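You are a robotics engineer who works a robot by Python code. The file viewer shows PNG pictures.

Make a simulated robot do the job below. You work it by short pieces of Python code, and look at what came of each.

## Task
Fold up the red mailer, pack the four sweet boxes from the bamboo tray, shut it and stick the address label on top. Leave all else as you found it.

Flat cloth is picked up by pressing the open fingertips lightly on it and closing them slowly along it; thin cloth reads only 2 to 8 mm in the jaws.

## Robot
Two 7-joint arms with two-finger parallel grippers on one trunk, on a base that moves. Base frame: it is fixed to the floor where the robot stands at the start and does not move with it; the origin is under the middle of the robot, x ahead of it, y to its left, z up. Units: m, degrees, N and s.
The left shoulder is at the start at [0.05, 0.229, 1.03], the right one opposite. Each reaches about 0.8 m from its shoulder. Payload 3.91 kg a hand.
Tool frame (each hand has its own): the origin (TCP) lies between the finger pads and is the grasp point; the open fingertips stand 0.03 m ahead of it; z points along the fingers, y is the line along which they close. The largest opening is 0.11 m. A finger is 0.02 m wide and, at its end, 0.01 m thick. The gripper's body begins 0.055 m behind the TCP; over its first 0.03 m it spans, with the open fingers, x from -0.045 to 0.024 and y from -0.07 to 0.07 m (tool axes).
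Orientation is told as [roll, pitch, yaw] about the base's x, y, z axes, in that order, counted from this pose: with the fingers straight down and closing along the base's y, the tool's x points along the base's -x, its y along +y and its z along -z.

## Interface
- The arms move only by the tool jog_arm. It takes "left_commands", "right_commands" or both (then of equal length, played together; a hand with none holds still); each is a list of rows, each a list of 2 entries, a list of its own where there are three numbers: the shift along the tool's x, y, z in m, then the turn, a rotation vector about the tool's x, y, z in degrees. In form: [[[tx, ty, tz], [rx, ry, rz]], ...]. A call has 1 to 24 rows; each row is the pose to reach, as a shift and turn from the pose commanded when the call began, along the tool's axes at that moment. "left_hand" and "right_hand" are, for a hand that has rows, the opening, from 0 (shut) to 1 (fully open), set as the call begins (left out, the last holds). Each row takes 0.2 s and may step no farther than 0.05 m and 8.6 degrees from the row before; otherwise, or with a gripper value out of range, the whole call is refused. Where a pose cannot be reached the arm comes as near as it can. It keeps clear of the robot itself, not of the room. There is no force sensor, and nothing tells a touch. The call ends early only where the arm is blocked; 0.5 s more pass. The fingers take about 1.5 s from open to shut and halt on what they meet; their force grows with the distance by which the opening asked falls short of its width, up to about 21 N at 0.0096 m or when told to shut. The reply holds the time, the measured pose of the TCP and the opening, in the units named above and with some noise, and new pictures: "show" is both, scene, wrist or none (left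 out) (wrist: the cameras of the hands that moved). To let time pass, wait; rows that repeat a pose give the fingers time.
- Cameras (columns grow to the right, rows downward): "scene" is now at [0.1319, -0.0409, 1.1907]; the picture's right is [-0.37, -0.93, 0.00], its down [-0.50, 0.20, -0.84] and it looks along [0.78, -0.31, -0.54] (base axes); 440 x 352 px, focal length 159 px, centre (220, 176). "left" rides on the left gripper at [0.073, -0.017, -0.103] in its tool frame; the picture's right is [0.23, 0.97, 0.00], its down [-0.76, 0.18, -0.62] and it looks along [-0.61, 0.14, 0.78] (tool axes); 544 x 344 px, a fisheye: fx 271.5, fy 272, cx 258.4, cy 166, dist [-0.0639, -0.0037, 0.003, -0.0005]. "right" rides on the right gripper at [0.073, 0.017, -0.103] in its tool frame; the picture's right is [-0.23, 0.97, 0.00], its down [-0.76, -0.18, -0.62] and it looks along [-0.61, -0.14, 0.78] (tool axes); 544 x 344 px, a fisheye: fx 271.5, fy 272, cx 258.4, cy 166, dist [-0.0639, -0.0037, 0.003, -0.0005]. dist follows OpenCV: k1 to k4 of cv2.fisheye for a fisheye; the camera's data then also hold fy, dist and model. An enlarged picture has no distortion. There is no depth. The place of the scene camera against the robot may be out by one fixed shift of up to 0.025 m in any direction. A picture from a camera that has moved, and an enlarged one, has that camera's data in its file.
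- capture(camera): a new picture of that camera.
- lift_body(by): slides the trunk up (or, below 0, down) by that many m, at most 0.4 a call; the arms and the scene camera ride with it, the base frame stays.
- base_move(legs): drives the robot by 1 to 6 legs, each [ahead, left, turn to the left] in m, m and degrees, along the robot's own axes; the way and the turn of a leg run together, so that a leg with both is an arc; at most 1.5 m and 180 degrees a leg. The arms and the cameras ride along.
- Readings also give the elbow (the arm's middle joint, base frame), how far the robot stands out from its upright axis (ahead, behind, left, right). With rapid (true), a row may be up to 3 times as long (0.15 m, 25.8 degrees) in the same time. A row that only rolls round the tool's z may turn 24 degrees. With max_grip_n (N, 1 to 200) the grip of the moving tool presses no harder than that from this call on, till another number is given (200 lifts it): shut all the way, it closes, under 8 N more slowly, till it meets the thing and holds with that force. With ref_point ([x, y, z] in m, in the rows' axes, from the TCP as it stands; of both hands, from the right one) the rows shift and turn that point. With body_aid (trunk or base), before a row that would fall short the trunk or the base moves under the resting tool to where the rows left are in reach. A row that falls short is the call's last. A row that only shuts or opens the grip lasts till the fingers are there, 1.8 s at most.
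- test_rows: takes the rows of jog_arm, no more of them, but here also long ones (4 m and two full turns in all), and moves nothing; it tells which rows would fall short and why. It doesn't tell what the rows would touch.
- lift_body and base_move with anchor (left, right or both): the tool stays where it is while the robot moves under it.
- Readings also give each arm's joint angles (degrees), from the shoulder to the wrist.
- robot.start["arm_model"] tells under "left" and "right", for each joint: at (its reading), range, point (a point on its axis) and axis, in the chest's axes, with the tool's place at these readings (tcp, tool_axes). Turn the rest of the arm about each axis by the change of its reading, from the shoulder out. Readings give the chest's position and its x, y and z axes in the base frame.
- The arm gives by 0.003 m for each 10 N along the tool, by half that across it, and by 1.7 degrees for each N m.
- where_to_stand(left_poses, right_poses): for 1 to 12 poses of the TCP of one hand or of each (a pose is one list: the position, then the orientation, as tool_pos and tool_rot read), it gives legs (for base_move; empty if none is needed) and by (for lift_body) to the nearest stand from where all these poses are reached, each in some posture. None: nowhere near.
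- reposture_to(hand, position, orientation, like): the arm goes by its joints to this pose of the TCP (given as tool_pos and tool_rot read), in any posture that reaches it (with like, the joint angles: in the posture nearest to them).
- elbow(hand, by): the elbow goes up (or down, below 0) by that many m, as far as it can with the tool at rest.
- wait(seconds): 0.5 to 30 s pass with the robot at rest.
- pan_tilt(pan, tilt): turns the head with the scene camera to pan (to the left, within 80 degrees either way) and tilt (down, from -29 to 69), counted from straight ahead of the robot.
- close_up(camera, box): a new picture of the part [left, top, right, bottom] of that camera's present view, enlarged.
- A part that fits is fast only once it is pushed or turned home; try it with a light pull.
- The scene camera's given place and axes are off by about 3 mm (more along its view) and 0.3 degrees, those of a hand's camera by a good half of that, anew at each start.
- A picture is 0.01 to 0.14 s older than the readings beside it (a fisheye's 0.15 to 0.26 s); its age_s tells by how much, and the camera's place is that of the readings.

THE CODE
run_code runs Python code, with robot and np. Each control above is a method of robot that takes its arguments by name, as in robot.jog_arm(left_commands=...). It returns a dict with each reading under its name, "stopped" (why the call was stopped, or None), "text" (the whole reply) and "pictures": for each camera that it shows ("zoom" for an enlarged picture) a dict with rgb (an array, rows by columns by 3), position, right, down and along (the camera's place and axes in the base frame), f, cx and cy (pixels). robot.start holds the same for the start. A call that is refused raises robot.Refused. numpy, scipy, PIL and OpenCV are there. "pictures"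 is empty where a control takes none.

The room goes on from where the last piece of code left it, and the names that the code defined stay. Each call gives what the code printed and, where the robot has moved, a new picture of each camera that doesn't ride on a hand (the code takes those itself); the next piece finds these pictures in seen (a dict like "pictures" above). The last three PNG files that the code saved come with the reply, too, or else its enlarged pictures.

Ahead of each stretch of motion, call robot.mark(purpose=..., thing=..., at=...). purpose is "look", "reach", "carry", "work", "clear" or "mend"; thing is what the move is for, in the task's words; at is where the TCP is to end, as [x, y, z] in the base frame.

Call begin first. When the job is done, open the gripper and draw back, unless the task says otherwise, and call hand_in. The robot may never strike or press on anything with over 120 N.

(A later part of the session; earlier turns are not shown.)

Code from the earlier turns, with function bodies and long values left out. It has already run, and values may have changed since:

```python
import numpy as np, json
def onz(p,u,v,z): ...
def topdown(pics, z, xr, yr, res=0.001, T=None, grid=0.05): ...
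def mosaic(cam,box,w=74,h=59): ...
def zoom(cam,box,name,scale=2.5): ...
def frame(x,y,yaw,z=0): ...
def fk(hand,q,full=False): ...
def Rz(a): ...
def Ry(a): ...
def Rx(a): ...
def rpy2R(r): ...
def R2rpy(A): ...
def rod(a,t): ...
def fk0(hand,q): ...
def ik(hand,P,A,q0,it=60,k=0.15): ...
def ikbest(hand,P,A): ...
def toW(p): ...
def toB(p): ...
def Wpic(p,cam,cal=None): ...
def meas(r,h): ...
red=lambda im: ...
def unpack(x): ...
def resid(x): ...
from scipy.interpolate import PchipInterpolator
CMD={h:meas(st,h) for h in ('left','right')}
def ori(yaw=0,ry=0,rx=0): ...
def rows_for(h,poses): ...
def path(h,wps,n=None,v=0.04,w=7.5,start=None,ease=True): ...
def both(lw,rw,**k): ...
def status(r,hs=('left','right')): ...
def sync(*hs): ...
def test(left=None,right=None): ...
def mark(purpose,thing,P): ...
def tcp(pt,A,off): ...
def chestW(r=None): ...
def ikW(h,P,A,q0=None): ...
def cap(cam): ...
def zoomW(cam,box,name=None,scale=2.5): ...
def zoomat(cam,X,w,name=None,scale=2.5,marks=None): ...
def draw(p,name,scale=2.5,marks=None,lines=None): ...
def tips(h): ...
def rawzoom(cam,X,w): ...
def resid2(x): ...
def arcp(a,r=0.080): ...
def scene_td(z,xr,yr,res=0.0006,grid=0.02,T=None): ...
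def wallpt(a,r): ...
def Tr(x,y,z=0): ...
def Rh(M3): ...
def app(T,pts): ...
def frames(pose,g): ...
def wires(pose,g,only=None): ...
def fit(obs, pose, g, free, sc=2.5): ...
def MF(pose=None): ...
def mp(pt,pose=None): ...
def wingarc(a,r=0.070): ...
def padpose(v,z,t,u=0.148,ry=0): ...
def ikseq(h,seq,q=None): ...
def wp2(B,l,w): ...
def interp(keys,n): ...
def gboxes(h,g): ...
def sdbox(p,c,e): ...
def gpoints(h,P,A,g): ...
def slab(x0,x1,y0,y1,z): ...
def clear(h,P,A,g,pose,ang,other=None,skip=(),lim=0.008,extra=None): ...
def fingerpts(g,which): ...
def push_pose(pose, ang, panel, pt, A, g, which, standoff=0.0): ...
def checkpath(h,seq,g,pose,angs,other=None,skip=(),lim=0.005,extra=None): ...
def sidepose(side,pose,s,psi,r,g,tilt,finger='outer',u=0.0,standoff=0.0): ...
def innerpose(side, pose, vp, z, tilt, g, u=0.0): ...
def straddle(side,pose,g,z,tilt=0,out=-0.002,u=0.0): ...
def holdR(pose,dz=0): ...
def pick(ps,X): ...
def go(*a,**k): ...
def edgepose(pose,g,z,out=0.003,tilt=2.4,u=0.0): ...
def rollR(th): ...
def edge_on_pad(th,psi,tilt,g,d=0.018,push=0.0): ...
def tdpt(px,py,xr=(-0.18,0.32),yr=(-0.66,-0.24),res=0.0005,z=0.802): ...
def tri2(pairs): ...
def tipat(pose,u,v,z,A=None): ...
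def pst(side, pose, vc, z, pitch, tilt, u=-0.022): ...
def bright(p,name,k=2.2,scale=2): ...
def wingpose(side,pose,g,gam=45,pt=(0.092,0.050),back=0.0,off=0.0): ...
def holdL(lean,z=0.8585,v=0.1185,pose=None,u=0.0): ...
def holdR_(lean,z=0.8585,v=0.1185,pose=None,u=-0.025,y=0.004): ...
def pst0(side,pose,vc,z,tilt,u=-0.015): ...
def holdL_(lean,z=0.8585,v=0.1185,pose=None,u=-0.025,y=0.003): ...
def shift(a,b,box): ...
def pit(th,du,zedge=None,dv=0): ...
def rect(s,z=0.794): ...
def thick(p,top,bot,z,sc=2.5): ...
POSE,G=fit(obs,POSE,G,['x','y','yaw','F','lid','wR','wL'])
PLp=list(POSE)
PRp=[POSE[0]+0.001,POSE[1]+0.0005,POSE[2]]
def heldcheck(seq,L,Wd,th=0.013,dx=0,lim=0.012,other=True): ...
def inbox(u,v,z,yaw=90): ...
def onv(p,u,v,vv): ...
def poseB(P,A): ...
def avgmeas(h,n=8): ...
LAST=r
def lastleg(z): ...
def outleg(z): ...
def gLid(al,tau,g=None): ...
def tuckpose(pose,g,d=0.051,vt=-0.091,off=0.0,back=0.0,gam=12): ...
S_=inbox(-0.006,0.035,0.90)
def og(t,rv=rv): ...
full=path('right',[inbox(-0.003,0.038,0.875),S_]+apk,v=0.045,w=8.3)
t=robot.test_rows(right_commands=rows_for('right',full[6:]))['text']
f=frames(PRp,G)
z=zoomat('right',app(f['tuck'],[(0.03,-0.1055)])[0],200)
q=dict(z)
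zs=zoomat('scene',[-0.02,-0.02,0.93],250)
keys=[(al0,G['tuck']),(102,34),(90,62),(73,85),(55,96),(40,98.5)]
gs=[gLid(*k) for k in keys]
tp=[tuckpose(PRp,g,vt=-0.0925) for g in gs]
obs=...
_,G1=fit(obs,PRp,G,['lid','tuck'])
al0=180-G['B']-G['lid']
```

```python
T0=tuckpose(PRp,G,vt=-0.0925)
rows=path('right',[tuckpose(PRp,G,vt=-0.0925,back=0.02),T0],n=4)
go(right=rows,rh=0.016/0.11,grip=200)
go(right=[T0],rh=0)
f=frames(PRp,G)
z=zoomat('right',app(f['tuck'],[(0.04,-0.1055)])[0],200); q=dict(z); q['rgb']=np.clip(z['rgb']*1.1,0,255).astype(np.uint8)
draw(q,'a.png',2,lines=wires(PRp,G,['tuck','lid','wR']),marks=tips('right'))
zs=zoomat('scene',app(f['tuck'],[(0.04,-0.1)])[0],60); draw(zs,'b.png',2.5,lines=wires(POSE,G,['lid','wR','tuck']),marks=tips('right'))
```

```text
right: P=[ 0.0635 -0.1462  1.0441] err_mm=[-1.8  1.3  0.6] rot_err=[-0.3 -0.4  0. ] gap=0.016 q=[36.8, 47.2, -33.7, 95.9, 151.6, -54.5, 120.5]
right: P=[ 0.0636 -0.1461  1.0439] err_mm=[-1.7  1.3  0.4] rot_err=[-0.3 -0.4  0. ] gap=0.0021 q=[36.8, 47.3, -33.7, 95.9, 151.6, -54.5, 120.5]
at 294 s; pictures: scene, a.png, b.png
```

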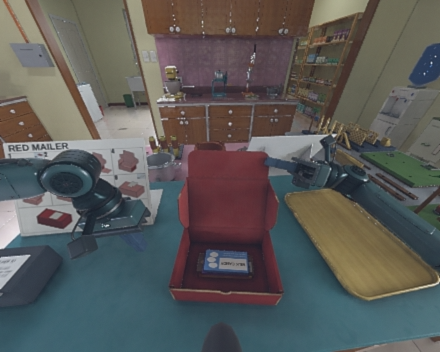

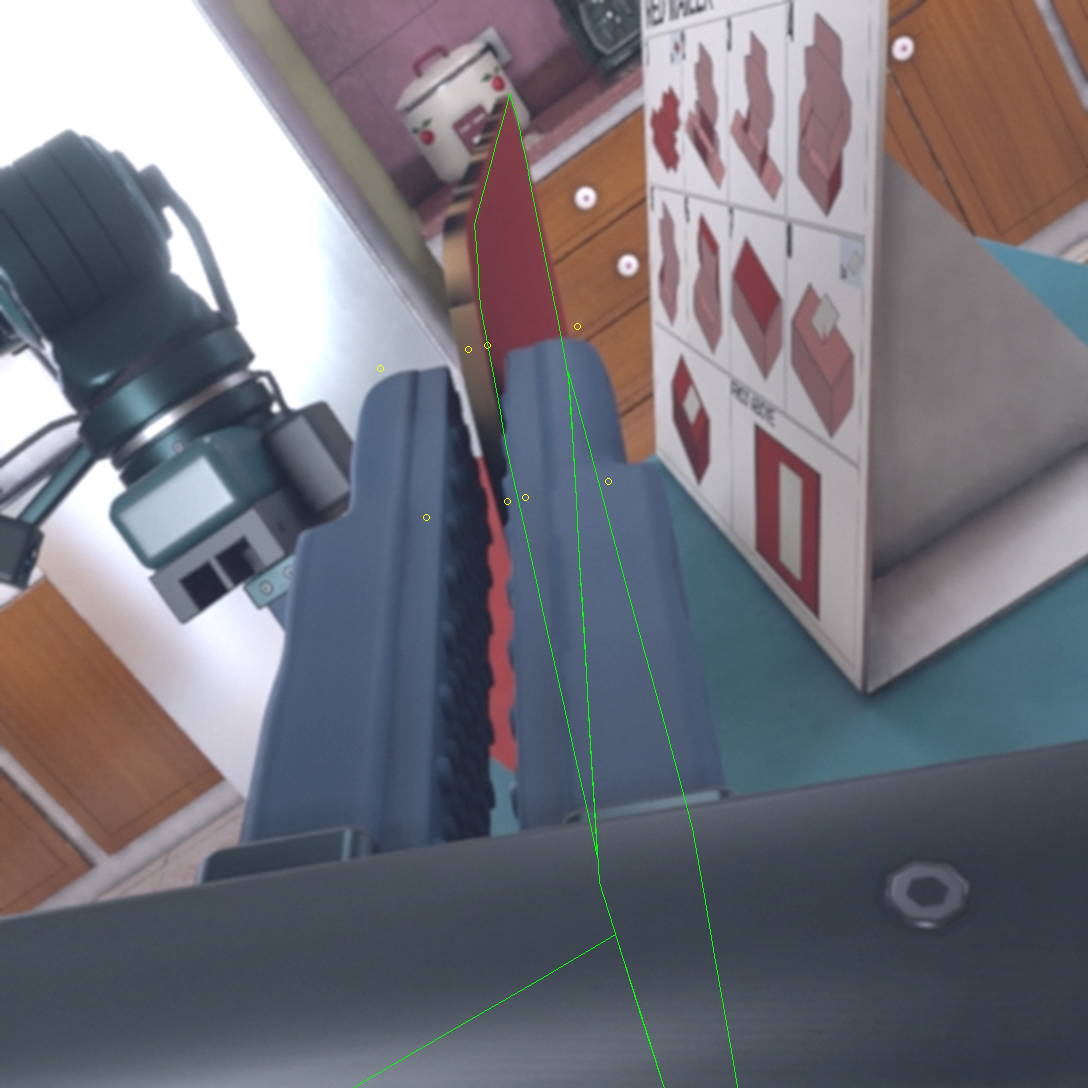

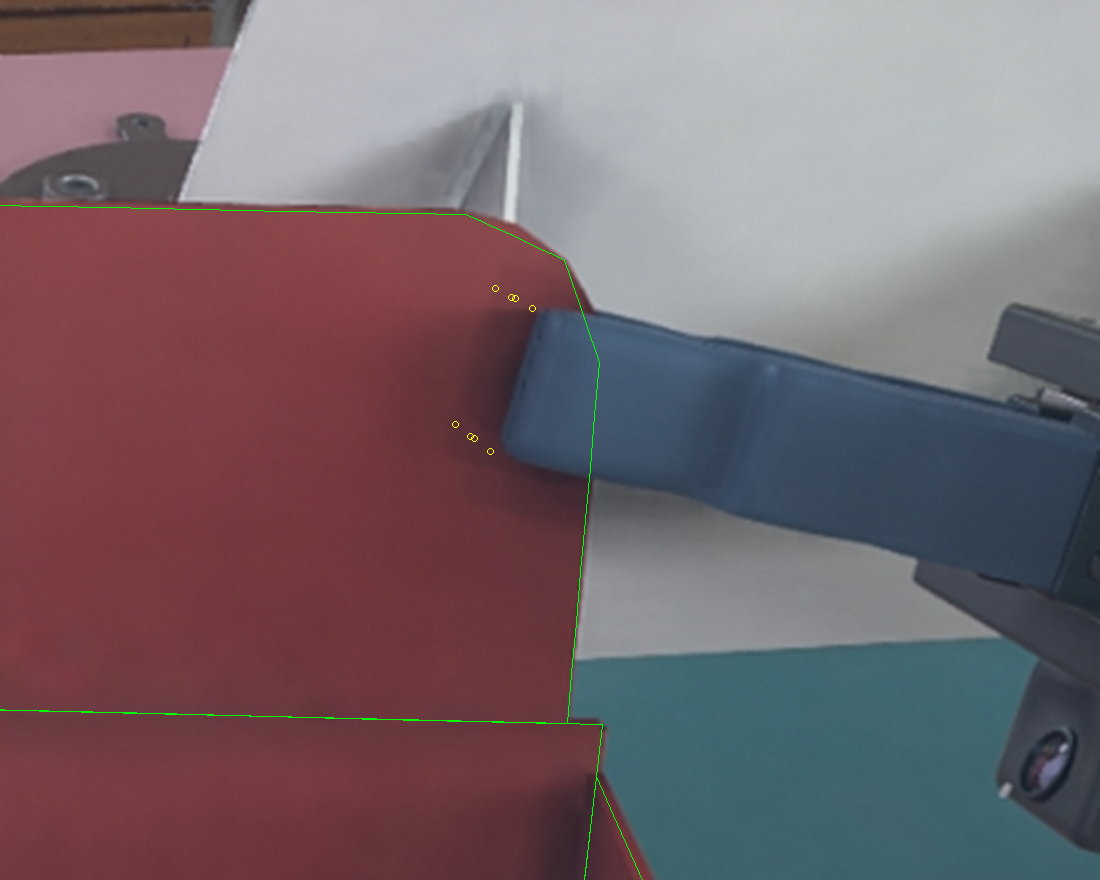

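```python
kk=np.array([(al0,G['tuck']),(98,22),(87,52),(74,78),(60,91),(48,95)]); th=kk[:,0]-kk[:,1]
fa=PchipInterpolator(-th,kk[:,0]); n=22; wt=np.ones(n); wt[0]=0.5; wt[-1]=0.4; wt[-2]=0.8
ths=th[0]+(th[-1]-th[0])*np.cumsum(wt)/wt.sum(); gs=[gLid(float(fa(-t)),float(fa(-t))-t) for t in ths]
rows=[tuckpose(PRp,g,vt=-0.0925) for g in gs]
print(max(np.linalg.norm(b[0]-a[0]) for a,b in zip(rows[:-1],rows[1:])),np.abs(np.diff(ths)).max())
t=robot.test_rows(right_commands=rows_for('right',rows))['text']; print(t); assert 'every row' in t
checkpath('left',[CMD['left']]*len(gs),0,PLp,gs,lim=0.015)
mark('work','tuck flap and lid of the red mailer',rows[-1][0])
go(right=rows)
G=gs[-1]
zs=zoomat('scene',[-0.09,-0.03,0.89],200); draw(zs,'b.png',2.5,lines=wires(POSE,G,['lid','wL','wR','tuck','B','F','sL','sR']))
pl=cap('left'); draw(pl,'c.png',2,lines=wires(PLp,G,['lid','wL','tuck','F','sL']))
pr=cap('right'); draw(pr,'a.png',2,lines=wires(PRp,G,['lid','wR','tuck','F','sR']))
```

```text
0.014731715752123013 7.686331960089618
every row is in reach
right: P=[-0.1309 -0.1395  0.9377] err_mm=[-2.3 -0.2 -0.4] rot_err=[ 0.1 -0.2  0.3] gap=0.0021 q=[-5.9, 29.8, 4.4, 125.5, 112.4, -85.9, -18.9]
at 299 s; pictures: scene, b.png, c.png, a.png
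```

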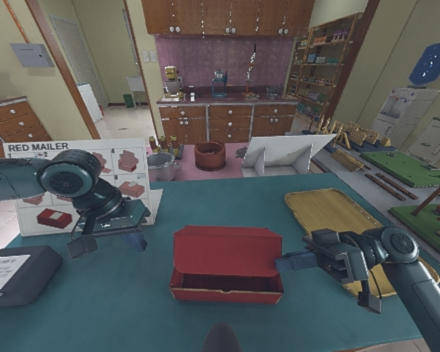

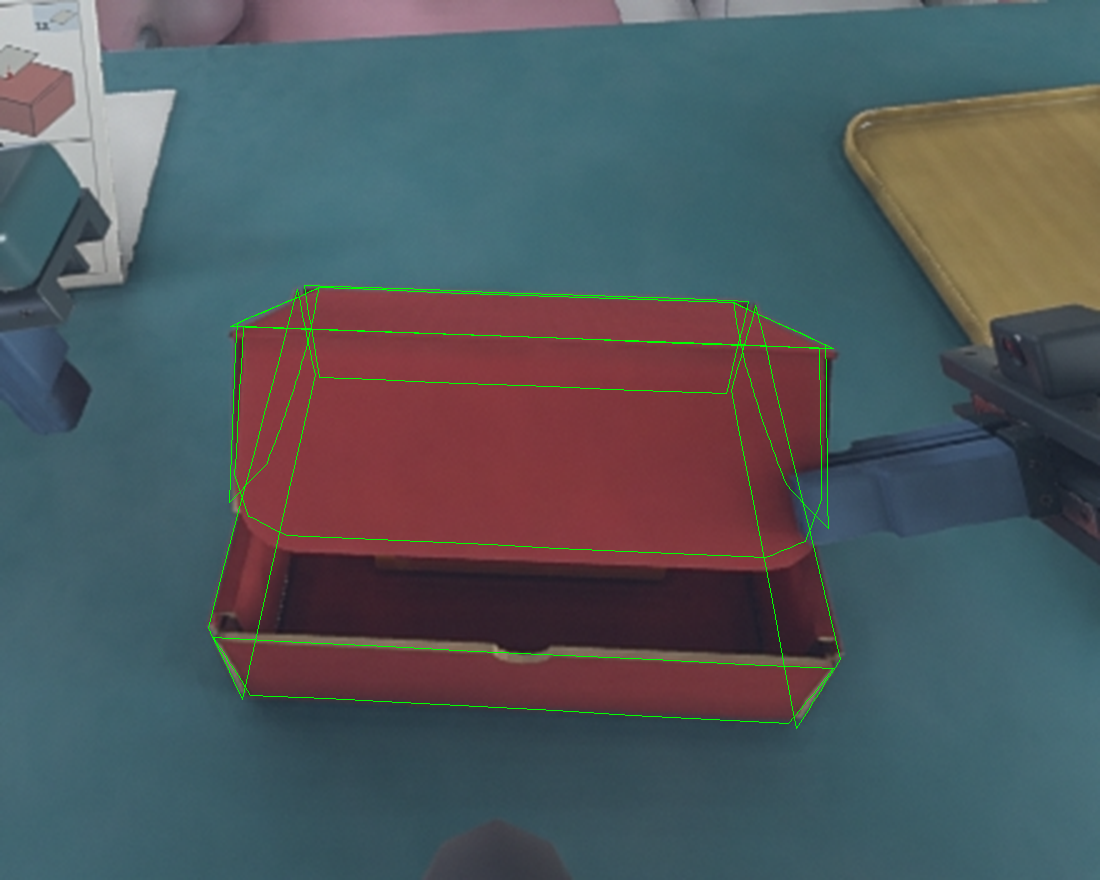

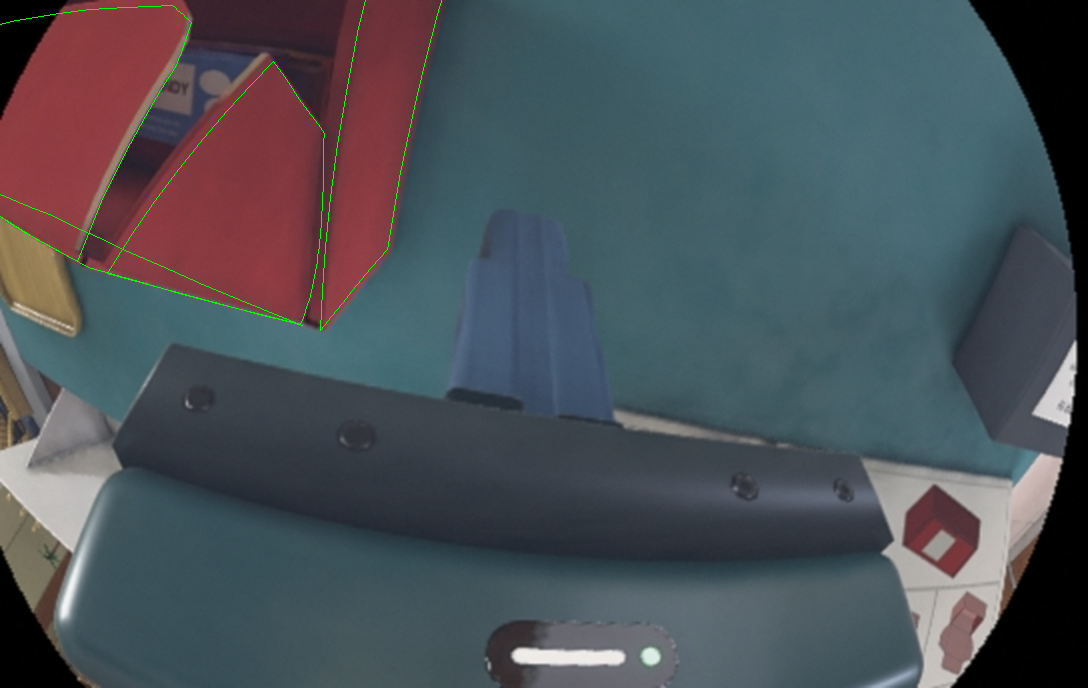

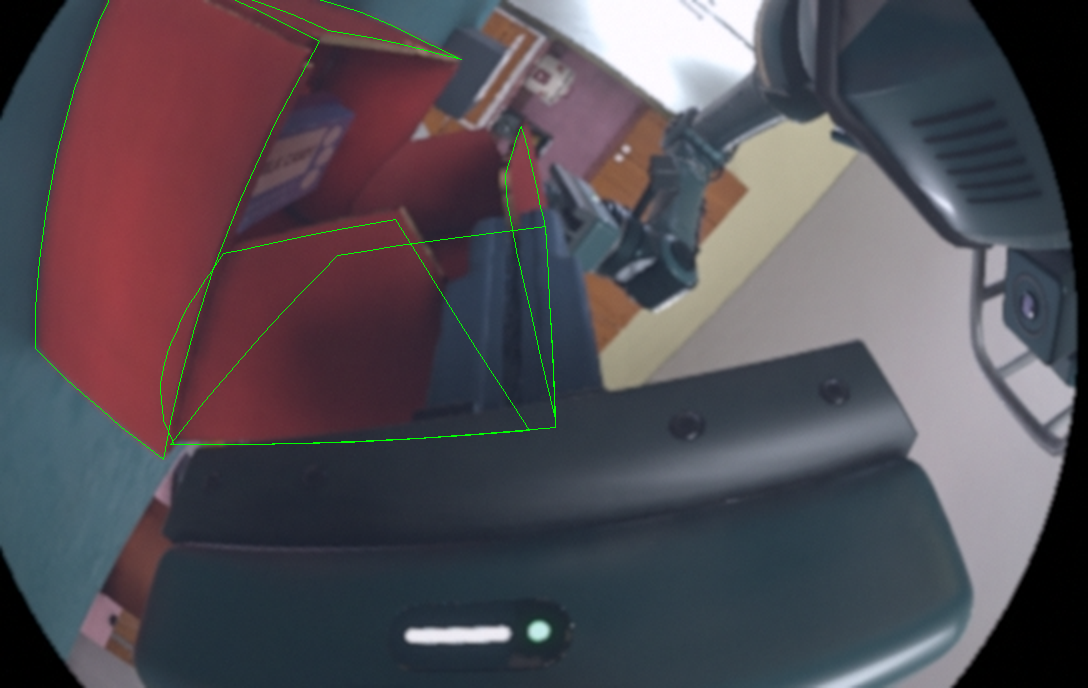

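```python
zs=zoomat('scene',[-0.11,-0.025,0.885],140); bright(zs,'b.png',1.3,2.5)
zl=zoomat('left',mp([-0.02,0.11,0.89],PLp),260); bright(zl,'c.png',1.2,2)
zr=zoomat('right',mp([-0.04,-0.11,0.89],PRp),190); bright(zr,'a.png',1.7,2)
```

```text
at 299 s; pictures: b.png, c.png, a.png
```

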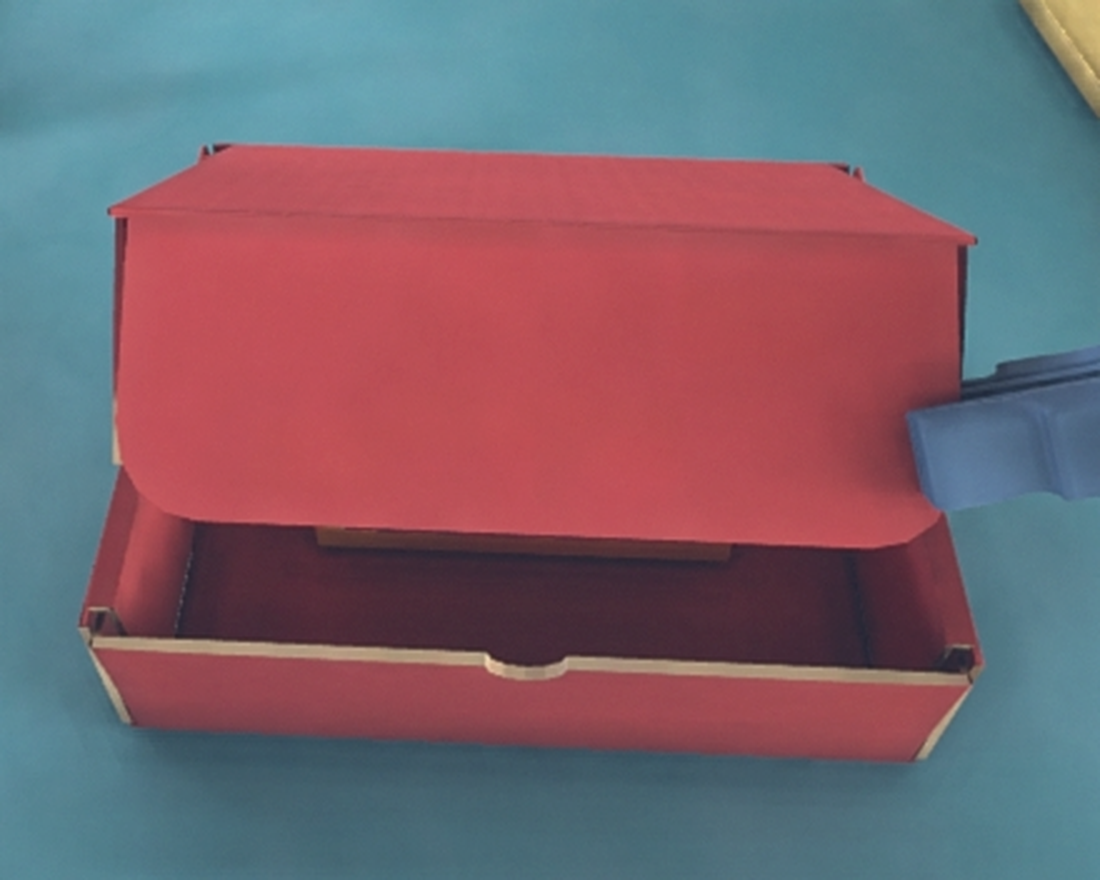

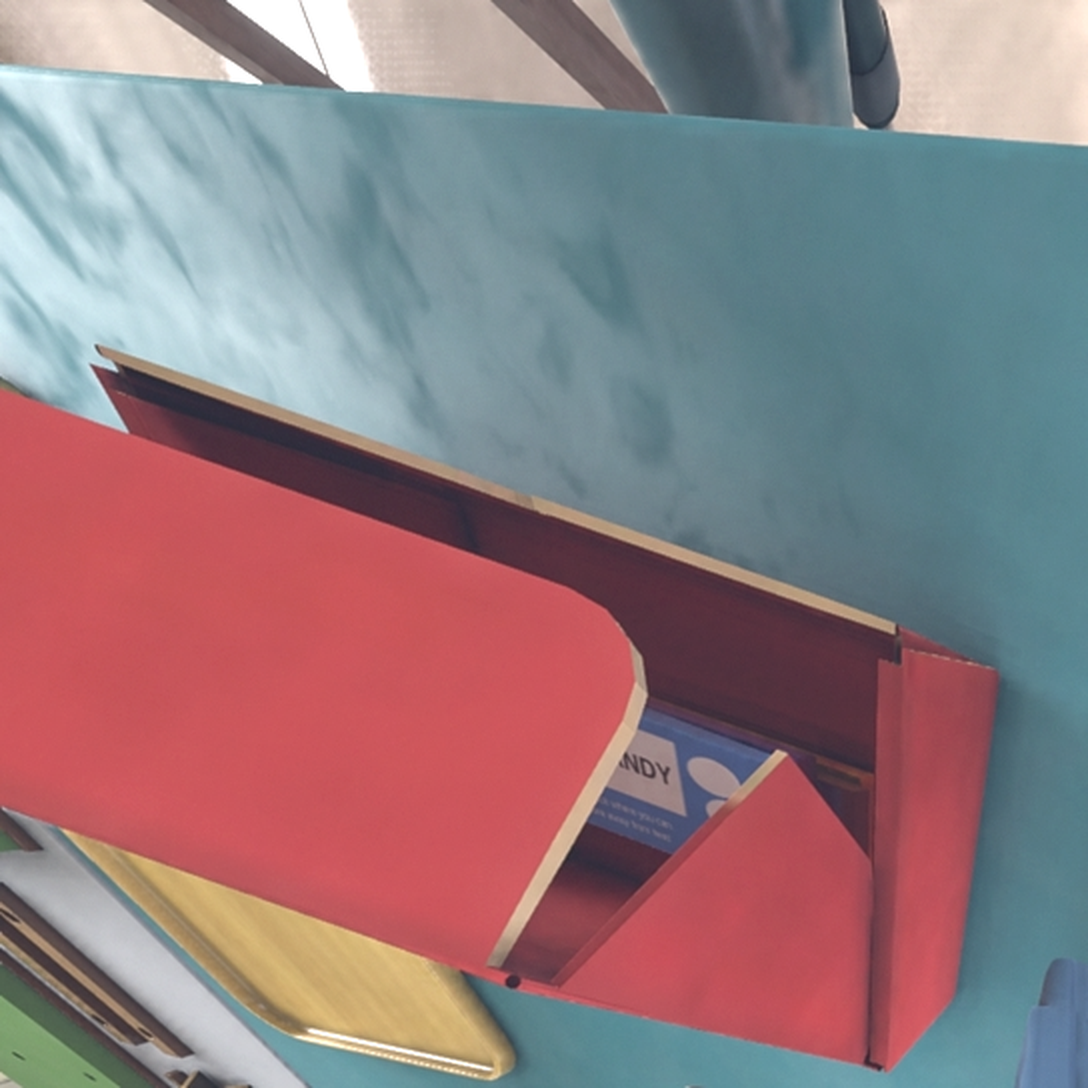

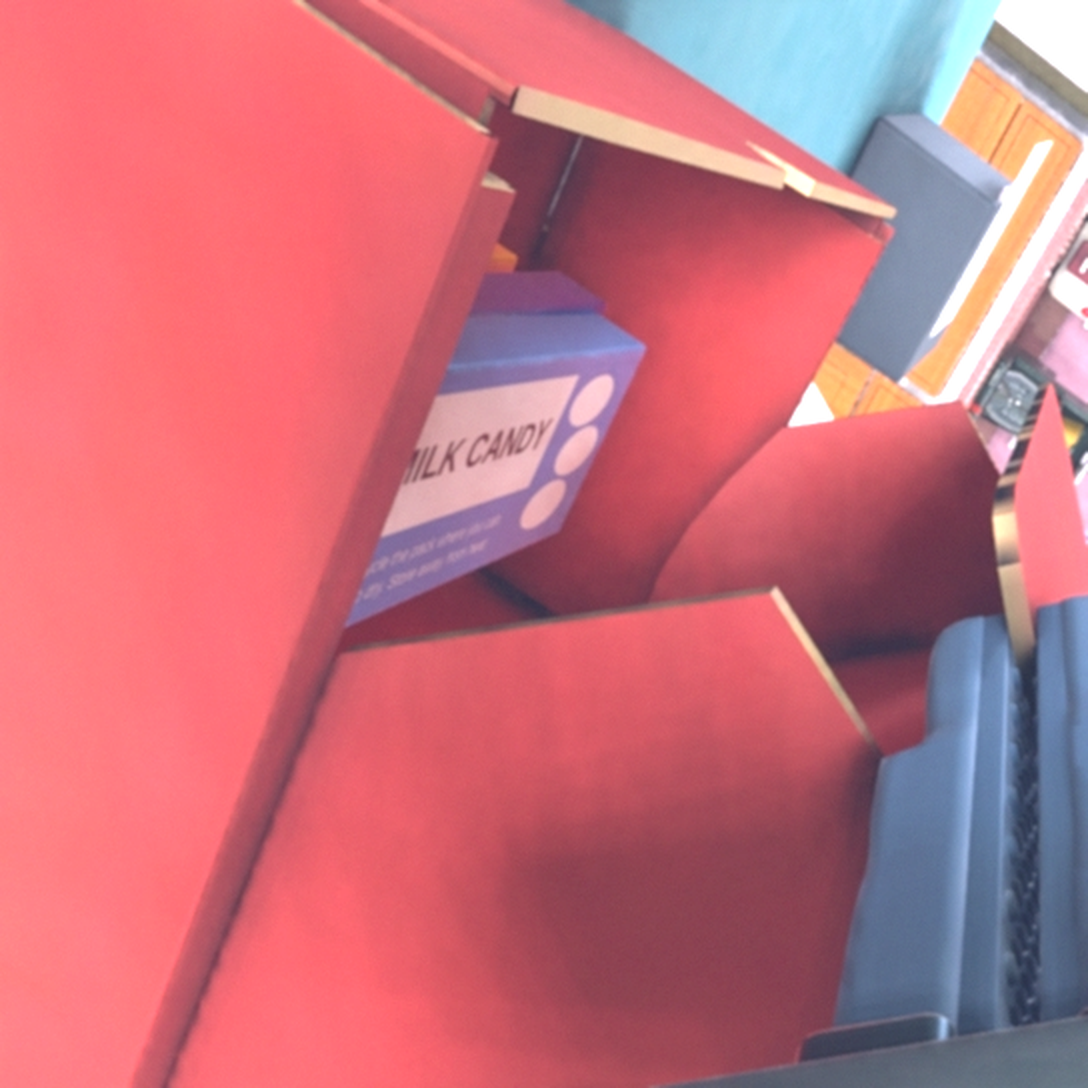

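```python
G.update(wR=88.5,wL=88.5)
obs=[(zs,'lid',(0.151,0.1115,0),(108,212)),(zs,'lid',(0.151,-0.1115,0),(978,240)),(zs,'lid',(0,0.1115,-0.0013),(232,146)),(zs,'lid',(0,-0.1115,-0.0013),(830,163)),(zs,'sL',(-0.0785,0.08,-0.0013),(79,627)),(zs,'sR',(-0.0785,-0.08,-0.0013),(984,666)),(zs,'F',(-0.0785,0.1175,-0.0013),(92,648)),(zs,'F',(-0.0785,-0.1175,-0.0013),(972,684)),(zs,'F',(0,0.1185,-0.0013),(132,724)),(zs,'F',(0,-0.1185,-0.0013),(917,759)),(zs,'tuck',(0.072,0.0855,-0.0013),(190,518)),(zs,'tuck',(0.072,-0.0855,-0.0013),(878,548)),
(zl,'tuck',(0.052,0.1055,0),(640,690),2),(zl,'lid',(0.15,0.1105,0),(513,982),2),(zl,'wL',(0.118,0.07,0),(783,753),2),(zl,'F',(-0.0785,0.1175,0),(893,627),2),(zl,'F',(-0.0785,-0.1175,0),(102,350),2),(zl,'sL',(0.0785,0.08,-0.0013),(886,1070),2),
(zr,'wR',(0.118,-0.07,0),(775,590),2),(zr,'wL',(0.118,0.07,0),(965,403),2),(zr,'F',(-0.0785,-0.1175,0),(516,100),2),(zr,'F',(-0.0785,0.1175,0),(893,212),2),(zr,'tuck',(0.072,0.0855,-0.0013),(1050,385),2)]
for sel,nm in ((obs,'all'),(obs[:18],'scene+left'),(obs[:12]+obs[18:],'scene+right')):
    p,g=fit(sel,POSE,G,['x','y','yaw','F','B','lid','tuck']); print(nm,'alpha',180-g['B']-g['lid'])
    f=frames(p,g); M=np.linalg.inv(MF(p)); hinge=(M@np.r_[app(f['lid'],[(0,0,0)])[0],1]); tip=M@np.r_[app(f['tuck'],[(0.072,0,-0.0013)])[0],1]; Ft=M@np.r_[app(f['F'],[(-0.0785,0,0.0013)])[0],1]
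    print(' r tip',np.linalg.norm((tip-hinge)[[0,2]]).round(4),'r wall',np.linalg.norm((Ft-hinge)[[0,2]]).round(4),Ft.round(4))
    if nm=='all': pa,ga=p,g
Pm,Am=meas(LAST,'right'); T=frames(pa,ga)['tuck']; print('tip in tuck frame',(np.linalg.inv(T)@np.r_[Pm+0.03*Am[:,2],1]).round(4),(T[:3,:3].T@Am).round(3))
```

```text
fit [-0.0738 -0.0201 -1.8928] {'F': 87.2, 'B': 89.1, 'lid': 43.1, 'tuck': 93.7} res [ -7.  -0.  -0.  -2.  -2.   1.  -2.   1.  -3.  -0.   0.  -3.   1.  -4.
  -6.  -5.   7.   4.  -9.   1.  -5.  -1.   2.  -5. -10.  18.   5.  -9.
   3.  -7.  -3.   3. -24.  -1.   0.   4.  -1.  -2.  -5.  -8.   0.   1.
  -1.   2.   8.  -4.]
all alpha 47.786873198918514
 r tip 0.1633 r wall 0.1571 [-0.0792 -0.      0.86    1.    ]
fit [-0.0738 -0.0201 -1.8891] {'F': 87.4, 'B': 88.8, 'lid': 43.6, 'tuck': 92.7} res [ -7.   1.  -1.  -1.  -2.   0.  -2.  -0.  -3.   0.   0.  -3.   1.  -5.
  -6.  -6.   7.   5.  -9.   1.  -6.   2.   3.  -2. -12.  14.   7. -11.
   4.  -6.  -3.   4. -24.  -0.   0.   4.]
scene+left alpha 47.58122275165376
 r tip 0.1645 r wall 0.1573 [-0.079 -0.     0.86   1.   ]
fit [-0.0738 -0.0207 -1.9723] {'F': 87.1, 'B': 89.1, 'lid': 43.1, 'tuck': 94.7} res [-5. -1.  2. -2. -0.  1.  0.  1. -1. -1.  2. -2.  2. -4. -4. -4.  9.  4.
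 -8.  2. -2. -3.  3. -7. -1. -2. -5. -7. -0. -4. -1.  2.  3. -2.]
scene+right alpha 47.82426922273852
 r tip 0.1622 r wall 0.1573 [-0.0794  0.      0.86    1.    ]
tip in tuck frame [ 0.0509 -0.0918  0.0012  1.    ] [[ 0.979  0.022  0.204]
 [-0.204  0.001  0.979]
 [ 0.021 -1.     0.006]]
at 299 s; pictures: none, as the robot has not moved
```

```python
POSE=list(pa); G=dict(ga); PLp=list(POSE); PRp=list(POSE)
def H4(P,A): T=np.eye(4); T[:3,:3]=A; T[:3,3]=P; return T
REL=np.linalg.inv(frames(POSE,G)['tuck'])@H4(*CMD['right'])
def tk(al,tau,off=0,dv=0):
    T=frames(POSE,gLid(al,tau))['tuck']@H4([0,dv,off],np.eye(3))@REL; return T[:3,3],T[:3,:3]
kk=[(46,95.3),(42,97.5),(37.5,99.5),(33.5,100.6),(31,101),(30,101)]
rw=[tk(*k) for k in kk]
def onlid(al,x=0.122,v=0.045,h=0.0,A=None):
    A=ori(POSE[2]) if A is None else A
    X=app(frames(POSE,gLid(al,100))['lid'],[(x,v,-0.0013)])[0]
    return (tcp(X+[0,0,h],A,[0.008,0,0.03]),A)
LH=onlid(30,h=0.014)
lw=path('left',[(np.array([-0.088,0.160,0.965]),ori(-1,rx=-9)),(np.array([-0.098,0.095,0.985]),ori(-2,rx=-4)),LH],v=0.035)
angs=[gLid(*kk[min(max(i-1,0),5)]) for i in range(len(lw))]
checkpath('left',lw,0,POSE,angs,(*rw[-1],0.003),lim=0.015)
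for k in ((30,101),(24.5,101)):
    f=frames(POSE,gLid(*k)); print(k,(np.linalg.inv(MF(POSE))@np.r_[app(f['tuck'],[(0.072,0,-0.0013)])[0],1]).round(4),clear('right',*tk(*k),0.003,POSE,gLid(*k),skip=('tuck',),lim=0.01))
print(len(lw),LH[0]); test(left=lw+[onlid(24),onlid(12),onlid(-3)],right=rw+[tk(24.5,101)])
print(ikseq('left',[LH,onlid(0)]))
```

```text
left 3 ['f-tip/lid:5', 'f-tip/tuck:6', 'f-tip/wL:9']
left 4 ['f+tip/lid:13', 'f+tip/tuck:14']
left 5 ['f+tip/lid:14']
left 6 ['f+tip/lid:12']
(30, 101) [-0.0766  0.      0.8668  1.    ] ['f-tip/wR:-1']
(24.5, 101) [-0.0766  0.      0.852   1.    ] ['f+tip/F:5', 'f-mid/eFR:7', 'f-tip/wR:-1', 'f-mid/sR:5', 'f-tip/tR:3', 'f-tip/iR:3']
7 [-0.0913  0.0255  0.9656]
TEST 10 every row is in reach
[(array([105.,  22., -97., 119., 102., -83.,  93.]), np.float64(0.0), 25), (array([  94.,   21., -100.,  122.,   88.,  -80.,   98.]), np.float64(0.0), 22)]
at 299 s; pictures: scene
```

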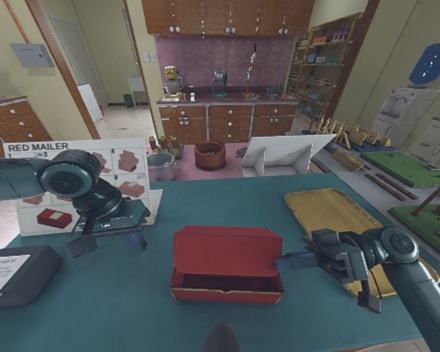

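```python
lw=path('left',[(np.array([-0.088,0.165,0.968]),ori(-1,rx=-9)),(np.array([-0.098,0.100,0.995]),ori(-2,rx=-4)),LH],v=0.035)
mark('work','tuck flap and lid of the red mailer',rw[-1][0])
go(left=lw,right=rw)
G=gLid(30,101)
zl=zoomat('left',mp([-0.078,0.06,0.862],PLp),170); bright(zl,'c.png',1.4,2)
zr=zoomat('right',mp([-0.06,-0.11,0.872],PRp),150); bright(zr,'a.png',1.7,2)
zs=zoomat('scene',[-0.13,-0.025,0.87],140); bright(zs,'b.png',1.3,2.5)
```

```text
left: P=[-0.0917  0.0268  0.9653] err_mm=[-0.4  1.3 -0.3] rot_err=[-0.4  0.3 -0.1] gap=0.0 q=[107.2, 22.4, -98.8, 118.7, 103.2, -80.3, 92.0]
right: P=[-0.1437 -0.1387  0.8932] err_mm=[-2.3  0.3  0.1] rot_err=[-0.2  0.   0.3] gap=0.0019 q=[-14.5, 25.2, 6.6, 125.9, 104.2, -86.1, -49.9]
at 301 s; pictures: scene, c.png, a.png, b.png
```

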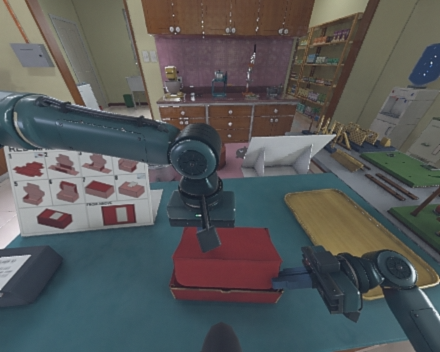

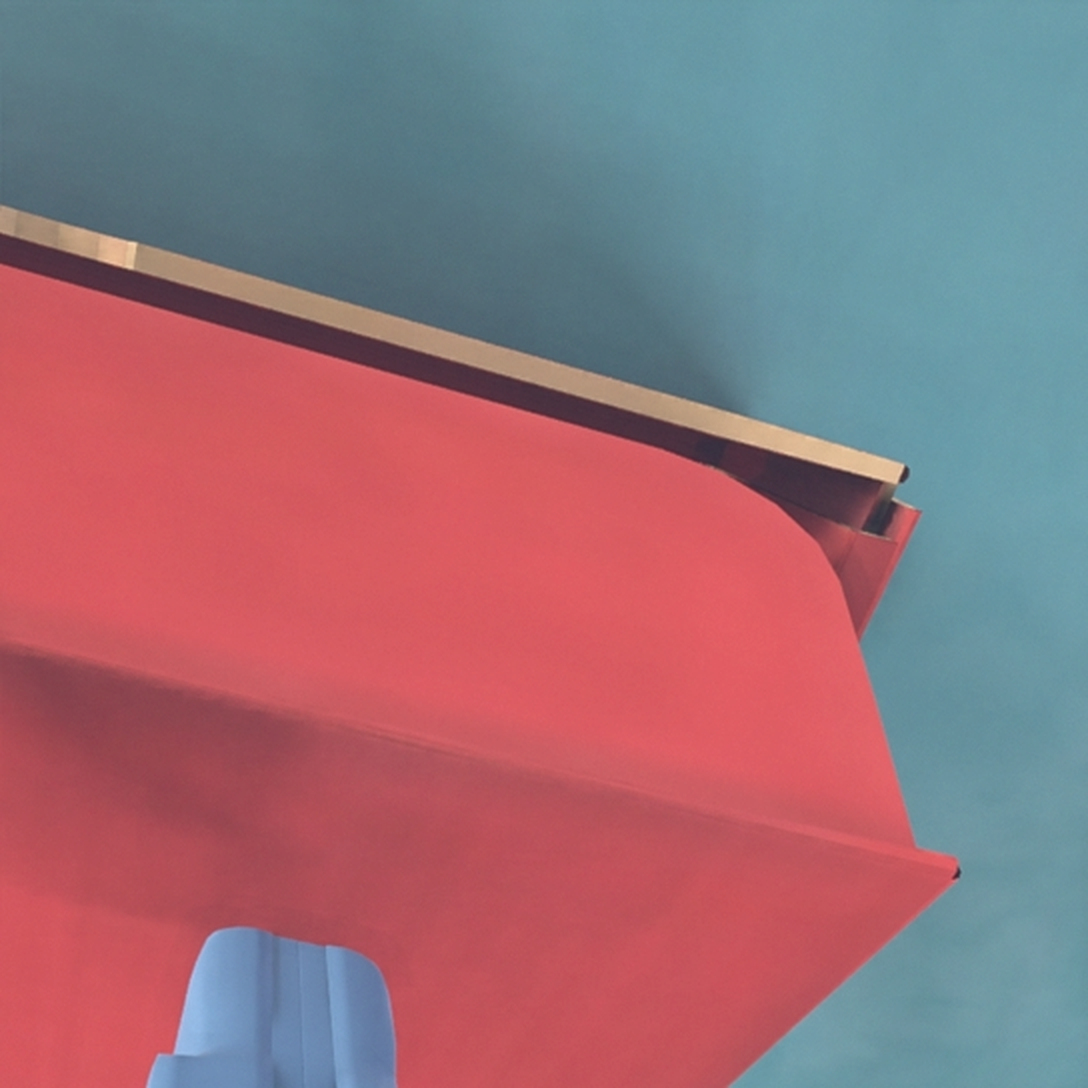

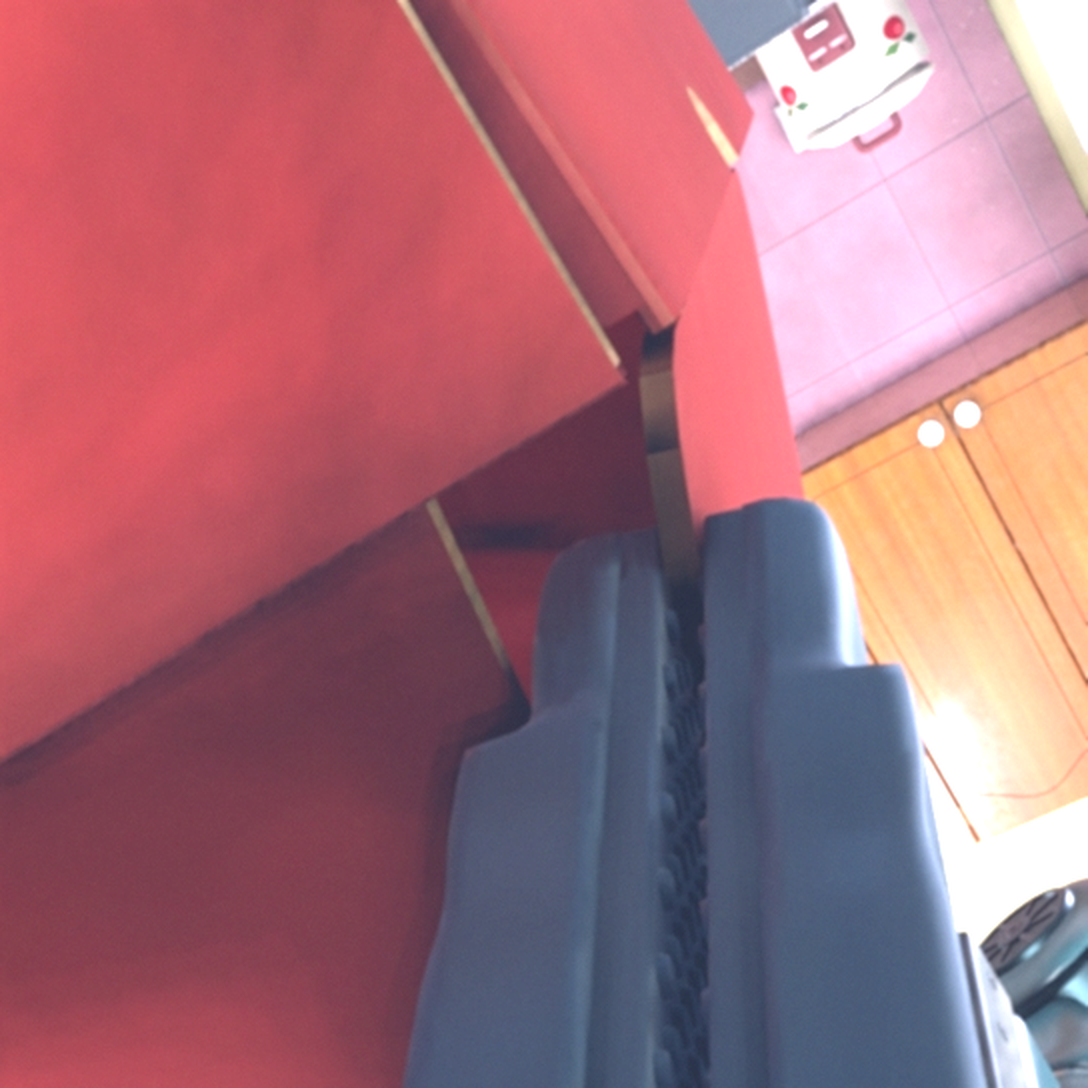

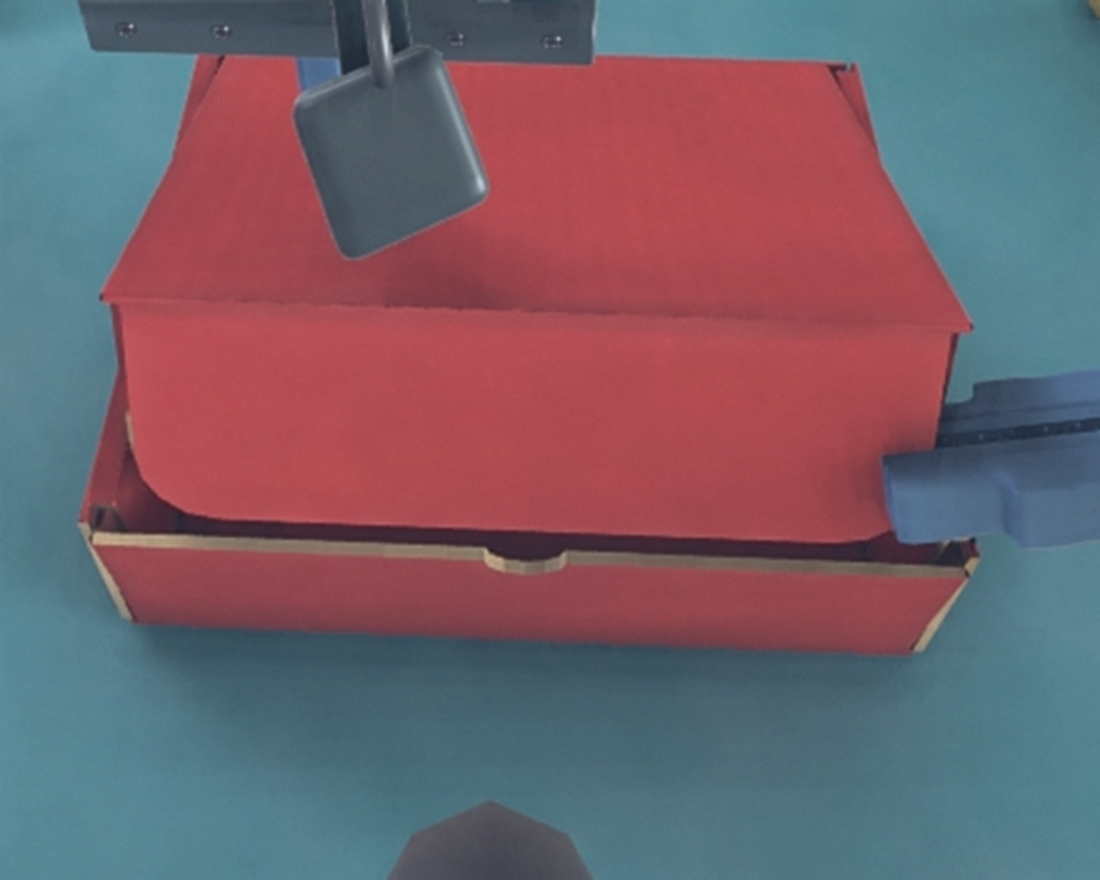

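```python
rw=[tk(28.3,101),tk(26.5,101),tk(25.3,100.6),tk(24.8,100)]
lw=[onlid(28.5,h=0.012),onlid(26.5,h=0.008),onlid(25.3,h=0.004),onlid(24.8,h=0.001)]
mark('work','tuck flap and lid of the red mailer',rw[-1][0])
go(left=lw,right=rw)
G=gLid(24.8,100)
zl=zoomat('left',mp([-0.066,0.06,0.88],PLp),170); bright(zl,'c.png',1.4,2)
zr=zoomat('right',mp([-0.06,-0.11,0.872],PRp),150); bright(zr,'a.png',1.7,2)
zs=zoomat('scene',[-0.13,-0.025,0.87],140); bright(zs,'b.png',1.3,2.5)
```

```text
left: P=[-0.0961  0.0276  0.9438] err_mm=[0.4 1.9 1. ] rot_err=[-0.4  0.3 -0.1] gap=0.0 q=[105.0, 22.0, -100.8, 120.3, 99.8, -78.3, 94.0]
right: P=[-0.1443 -0.1378  0.8794] err_mm=[ 0.2  1.  -0.9] rot_err=[-0.1 -0.3  0.3] gap=0.0021 q=[-16.2, 24.1, 6.7, 125.1, 102.9, -86.1, -56.7]
at 302 s; pictures: scene, c.png, a.png, b.png
```

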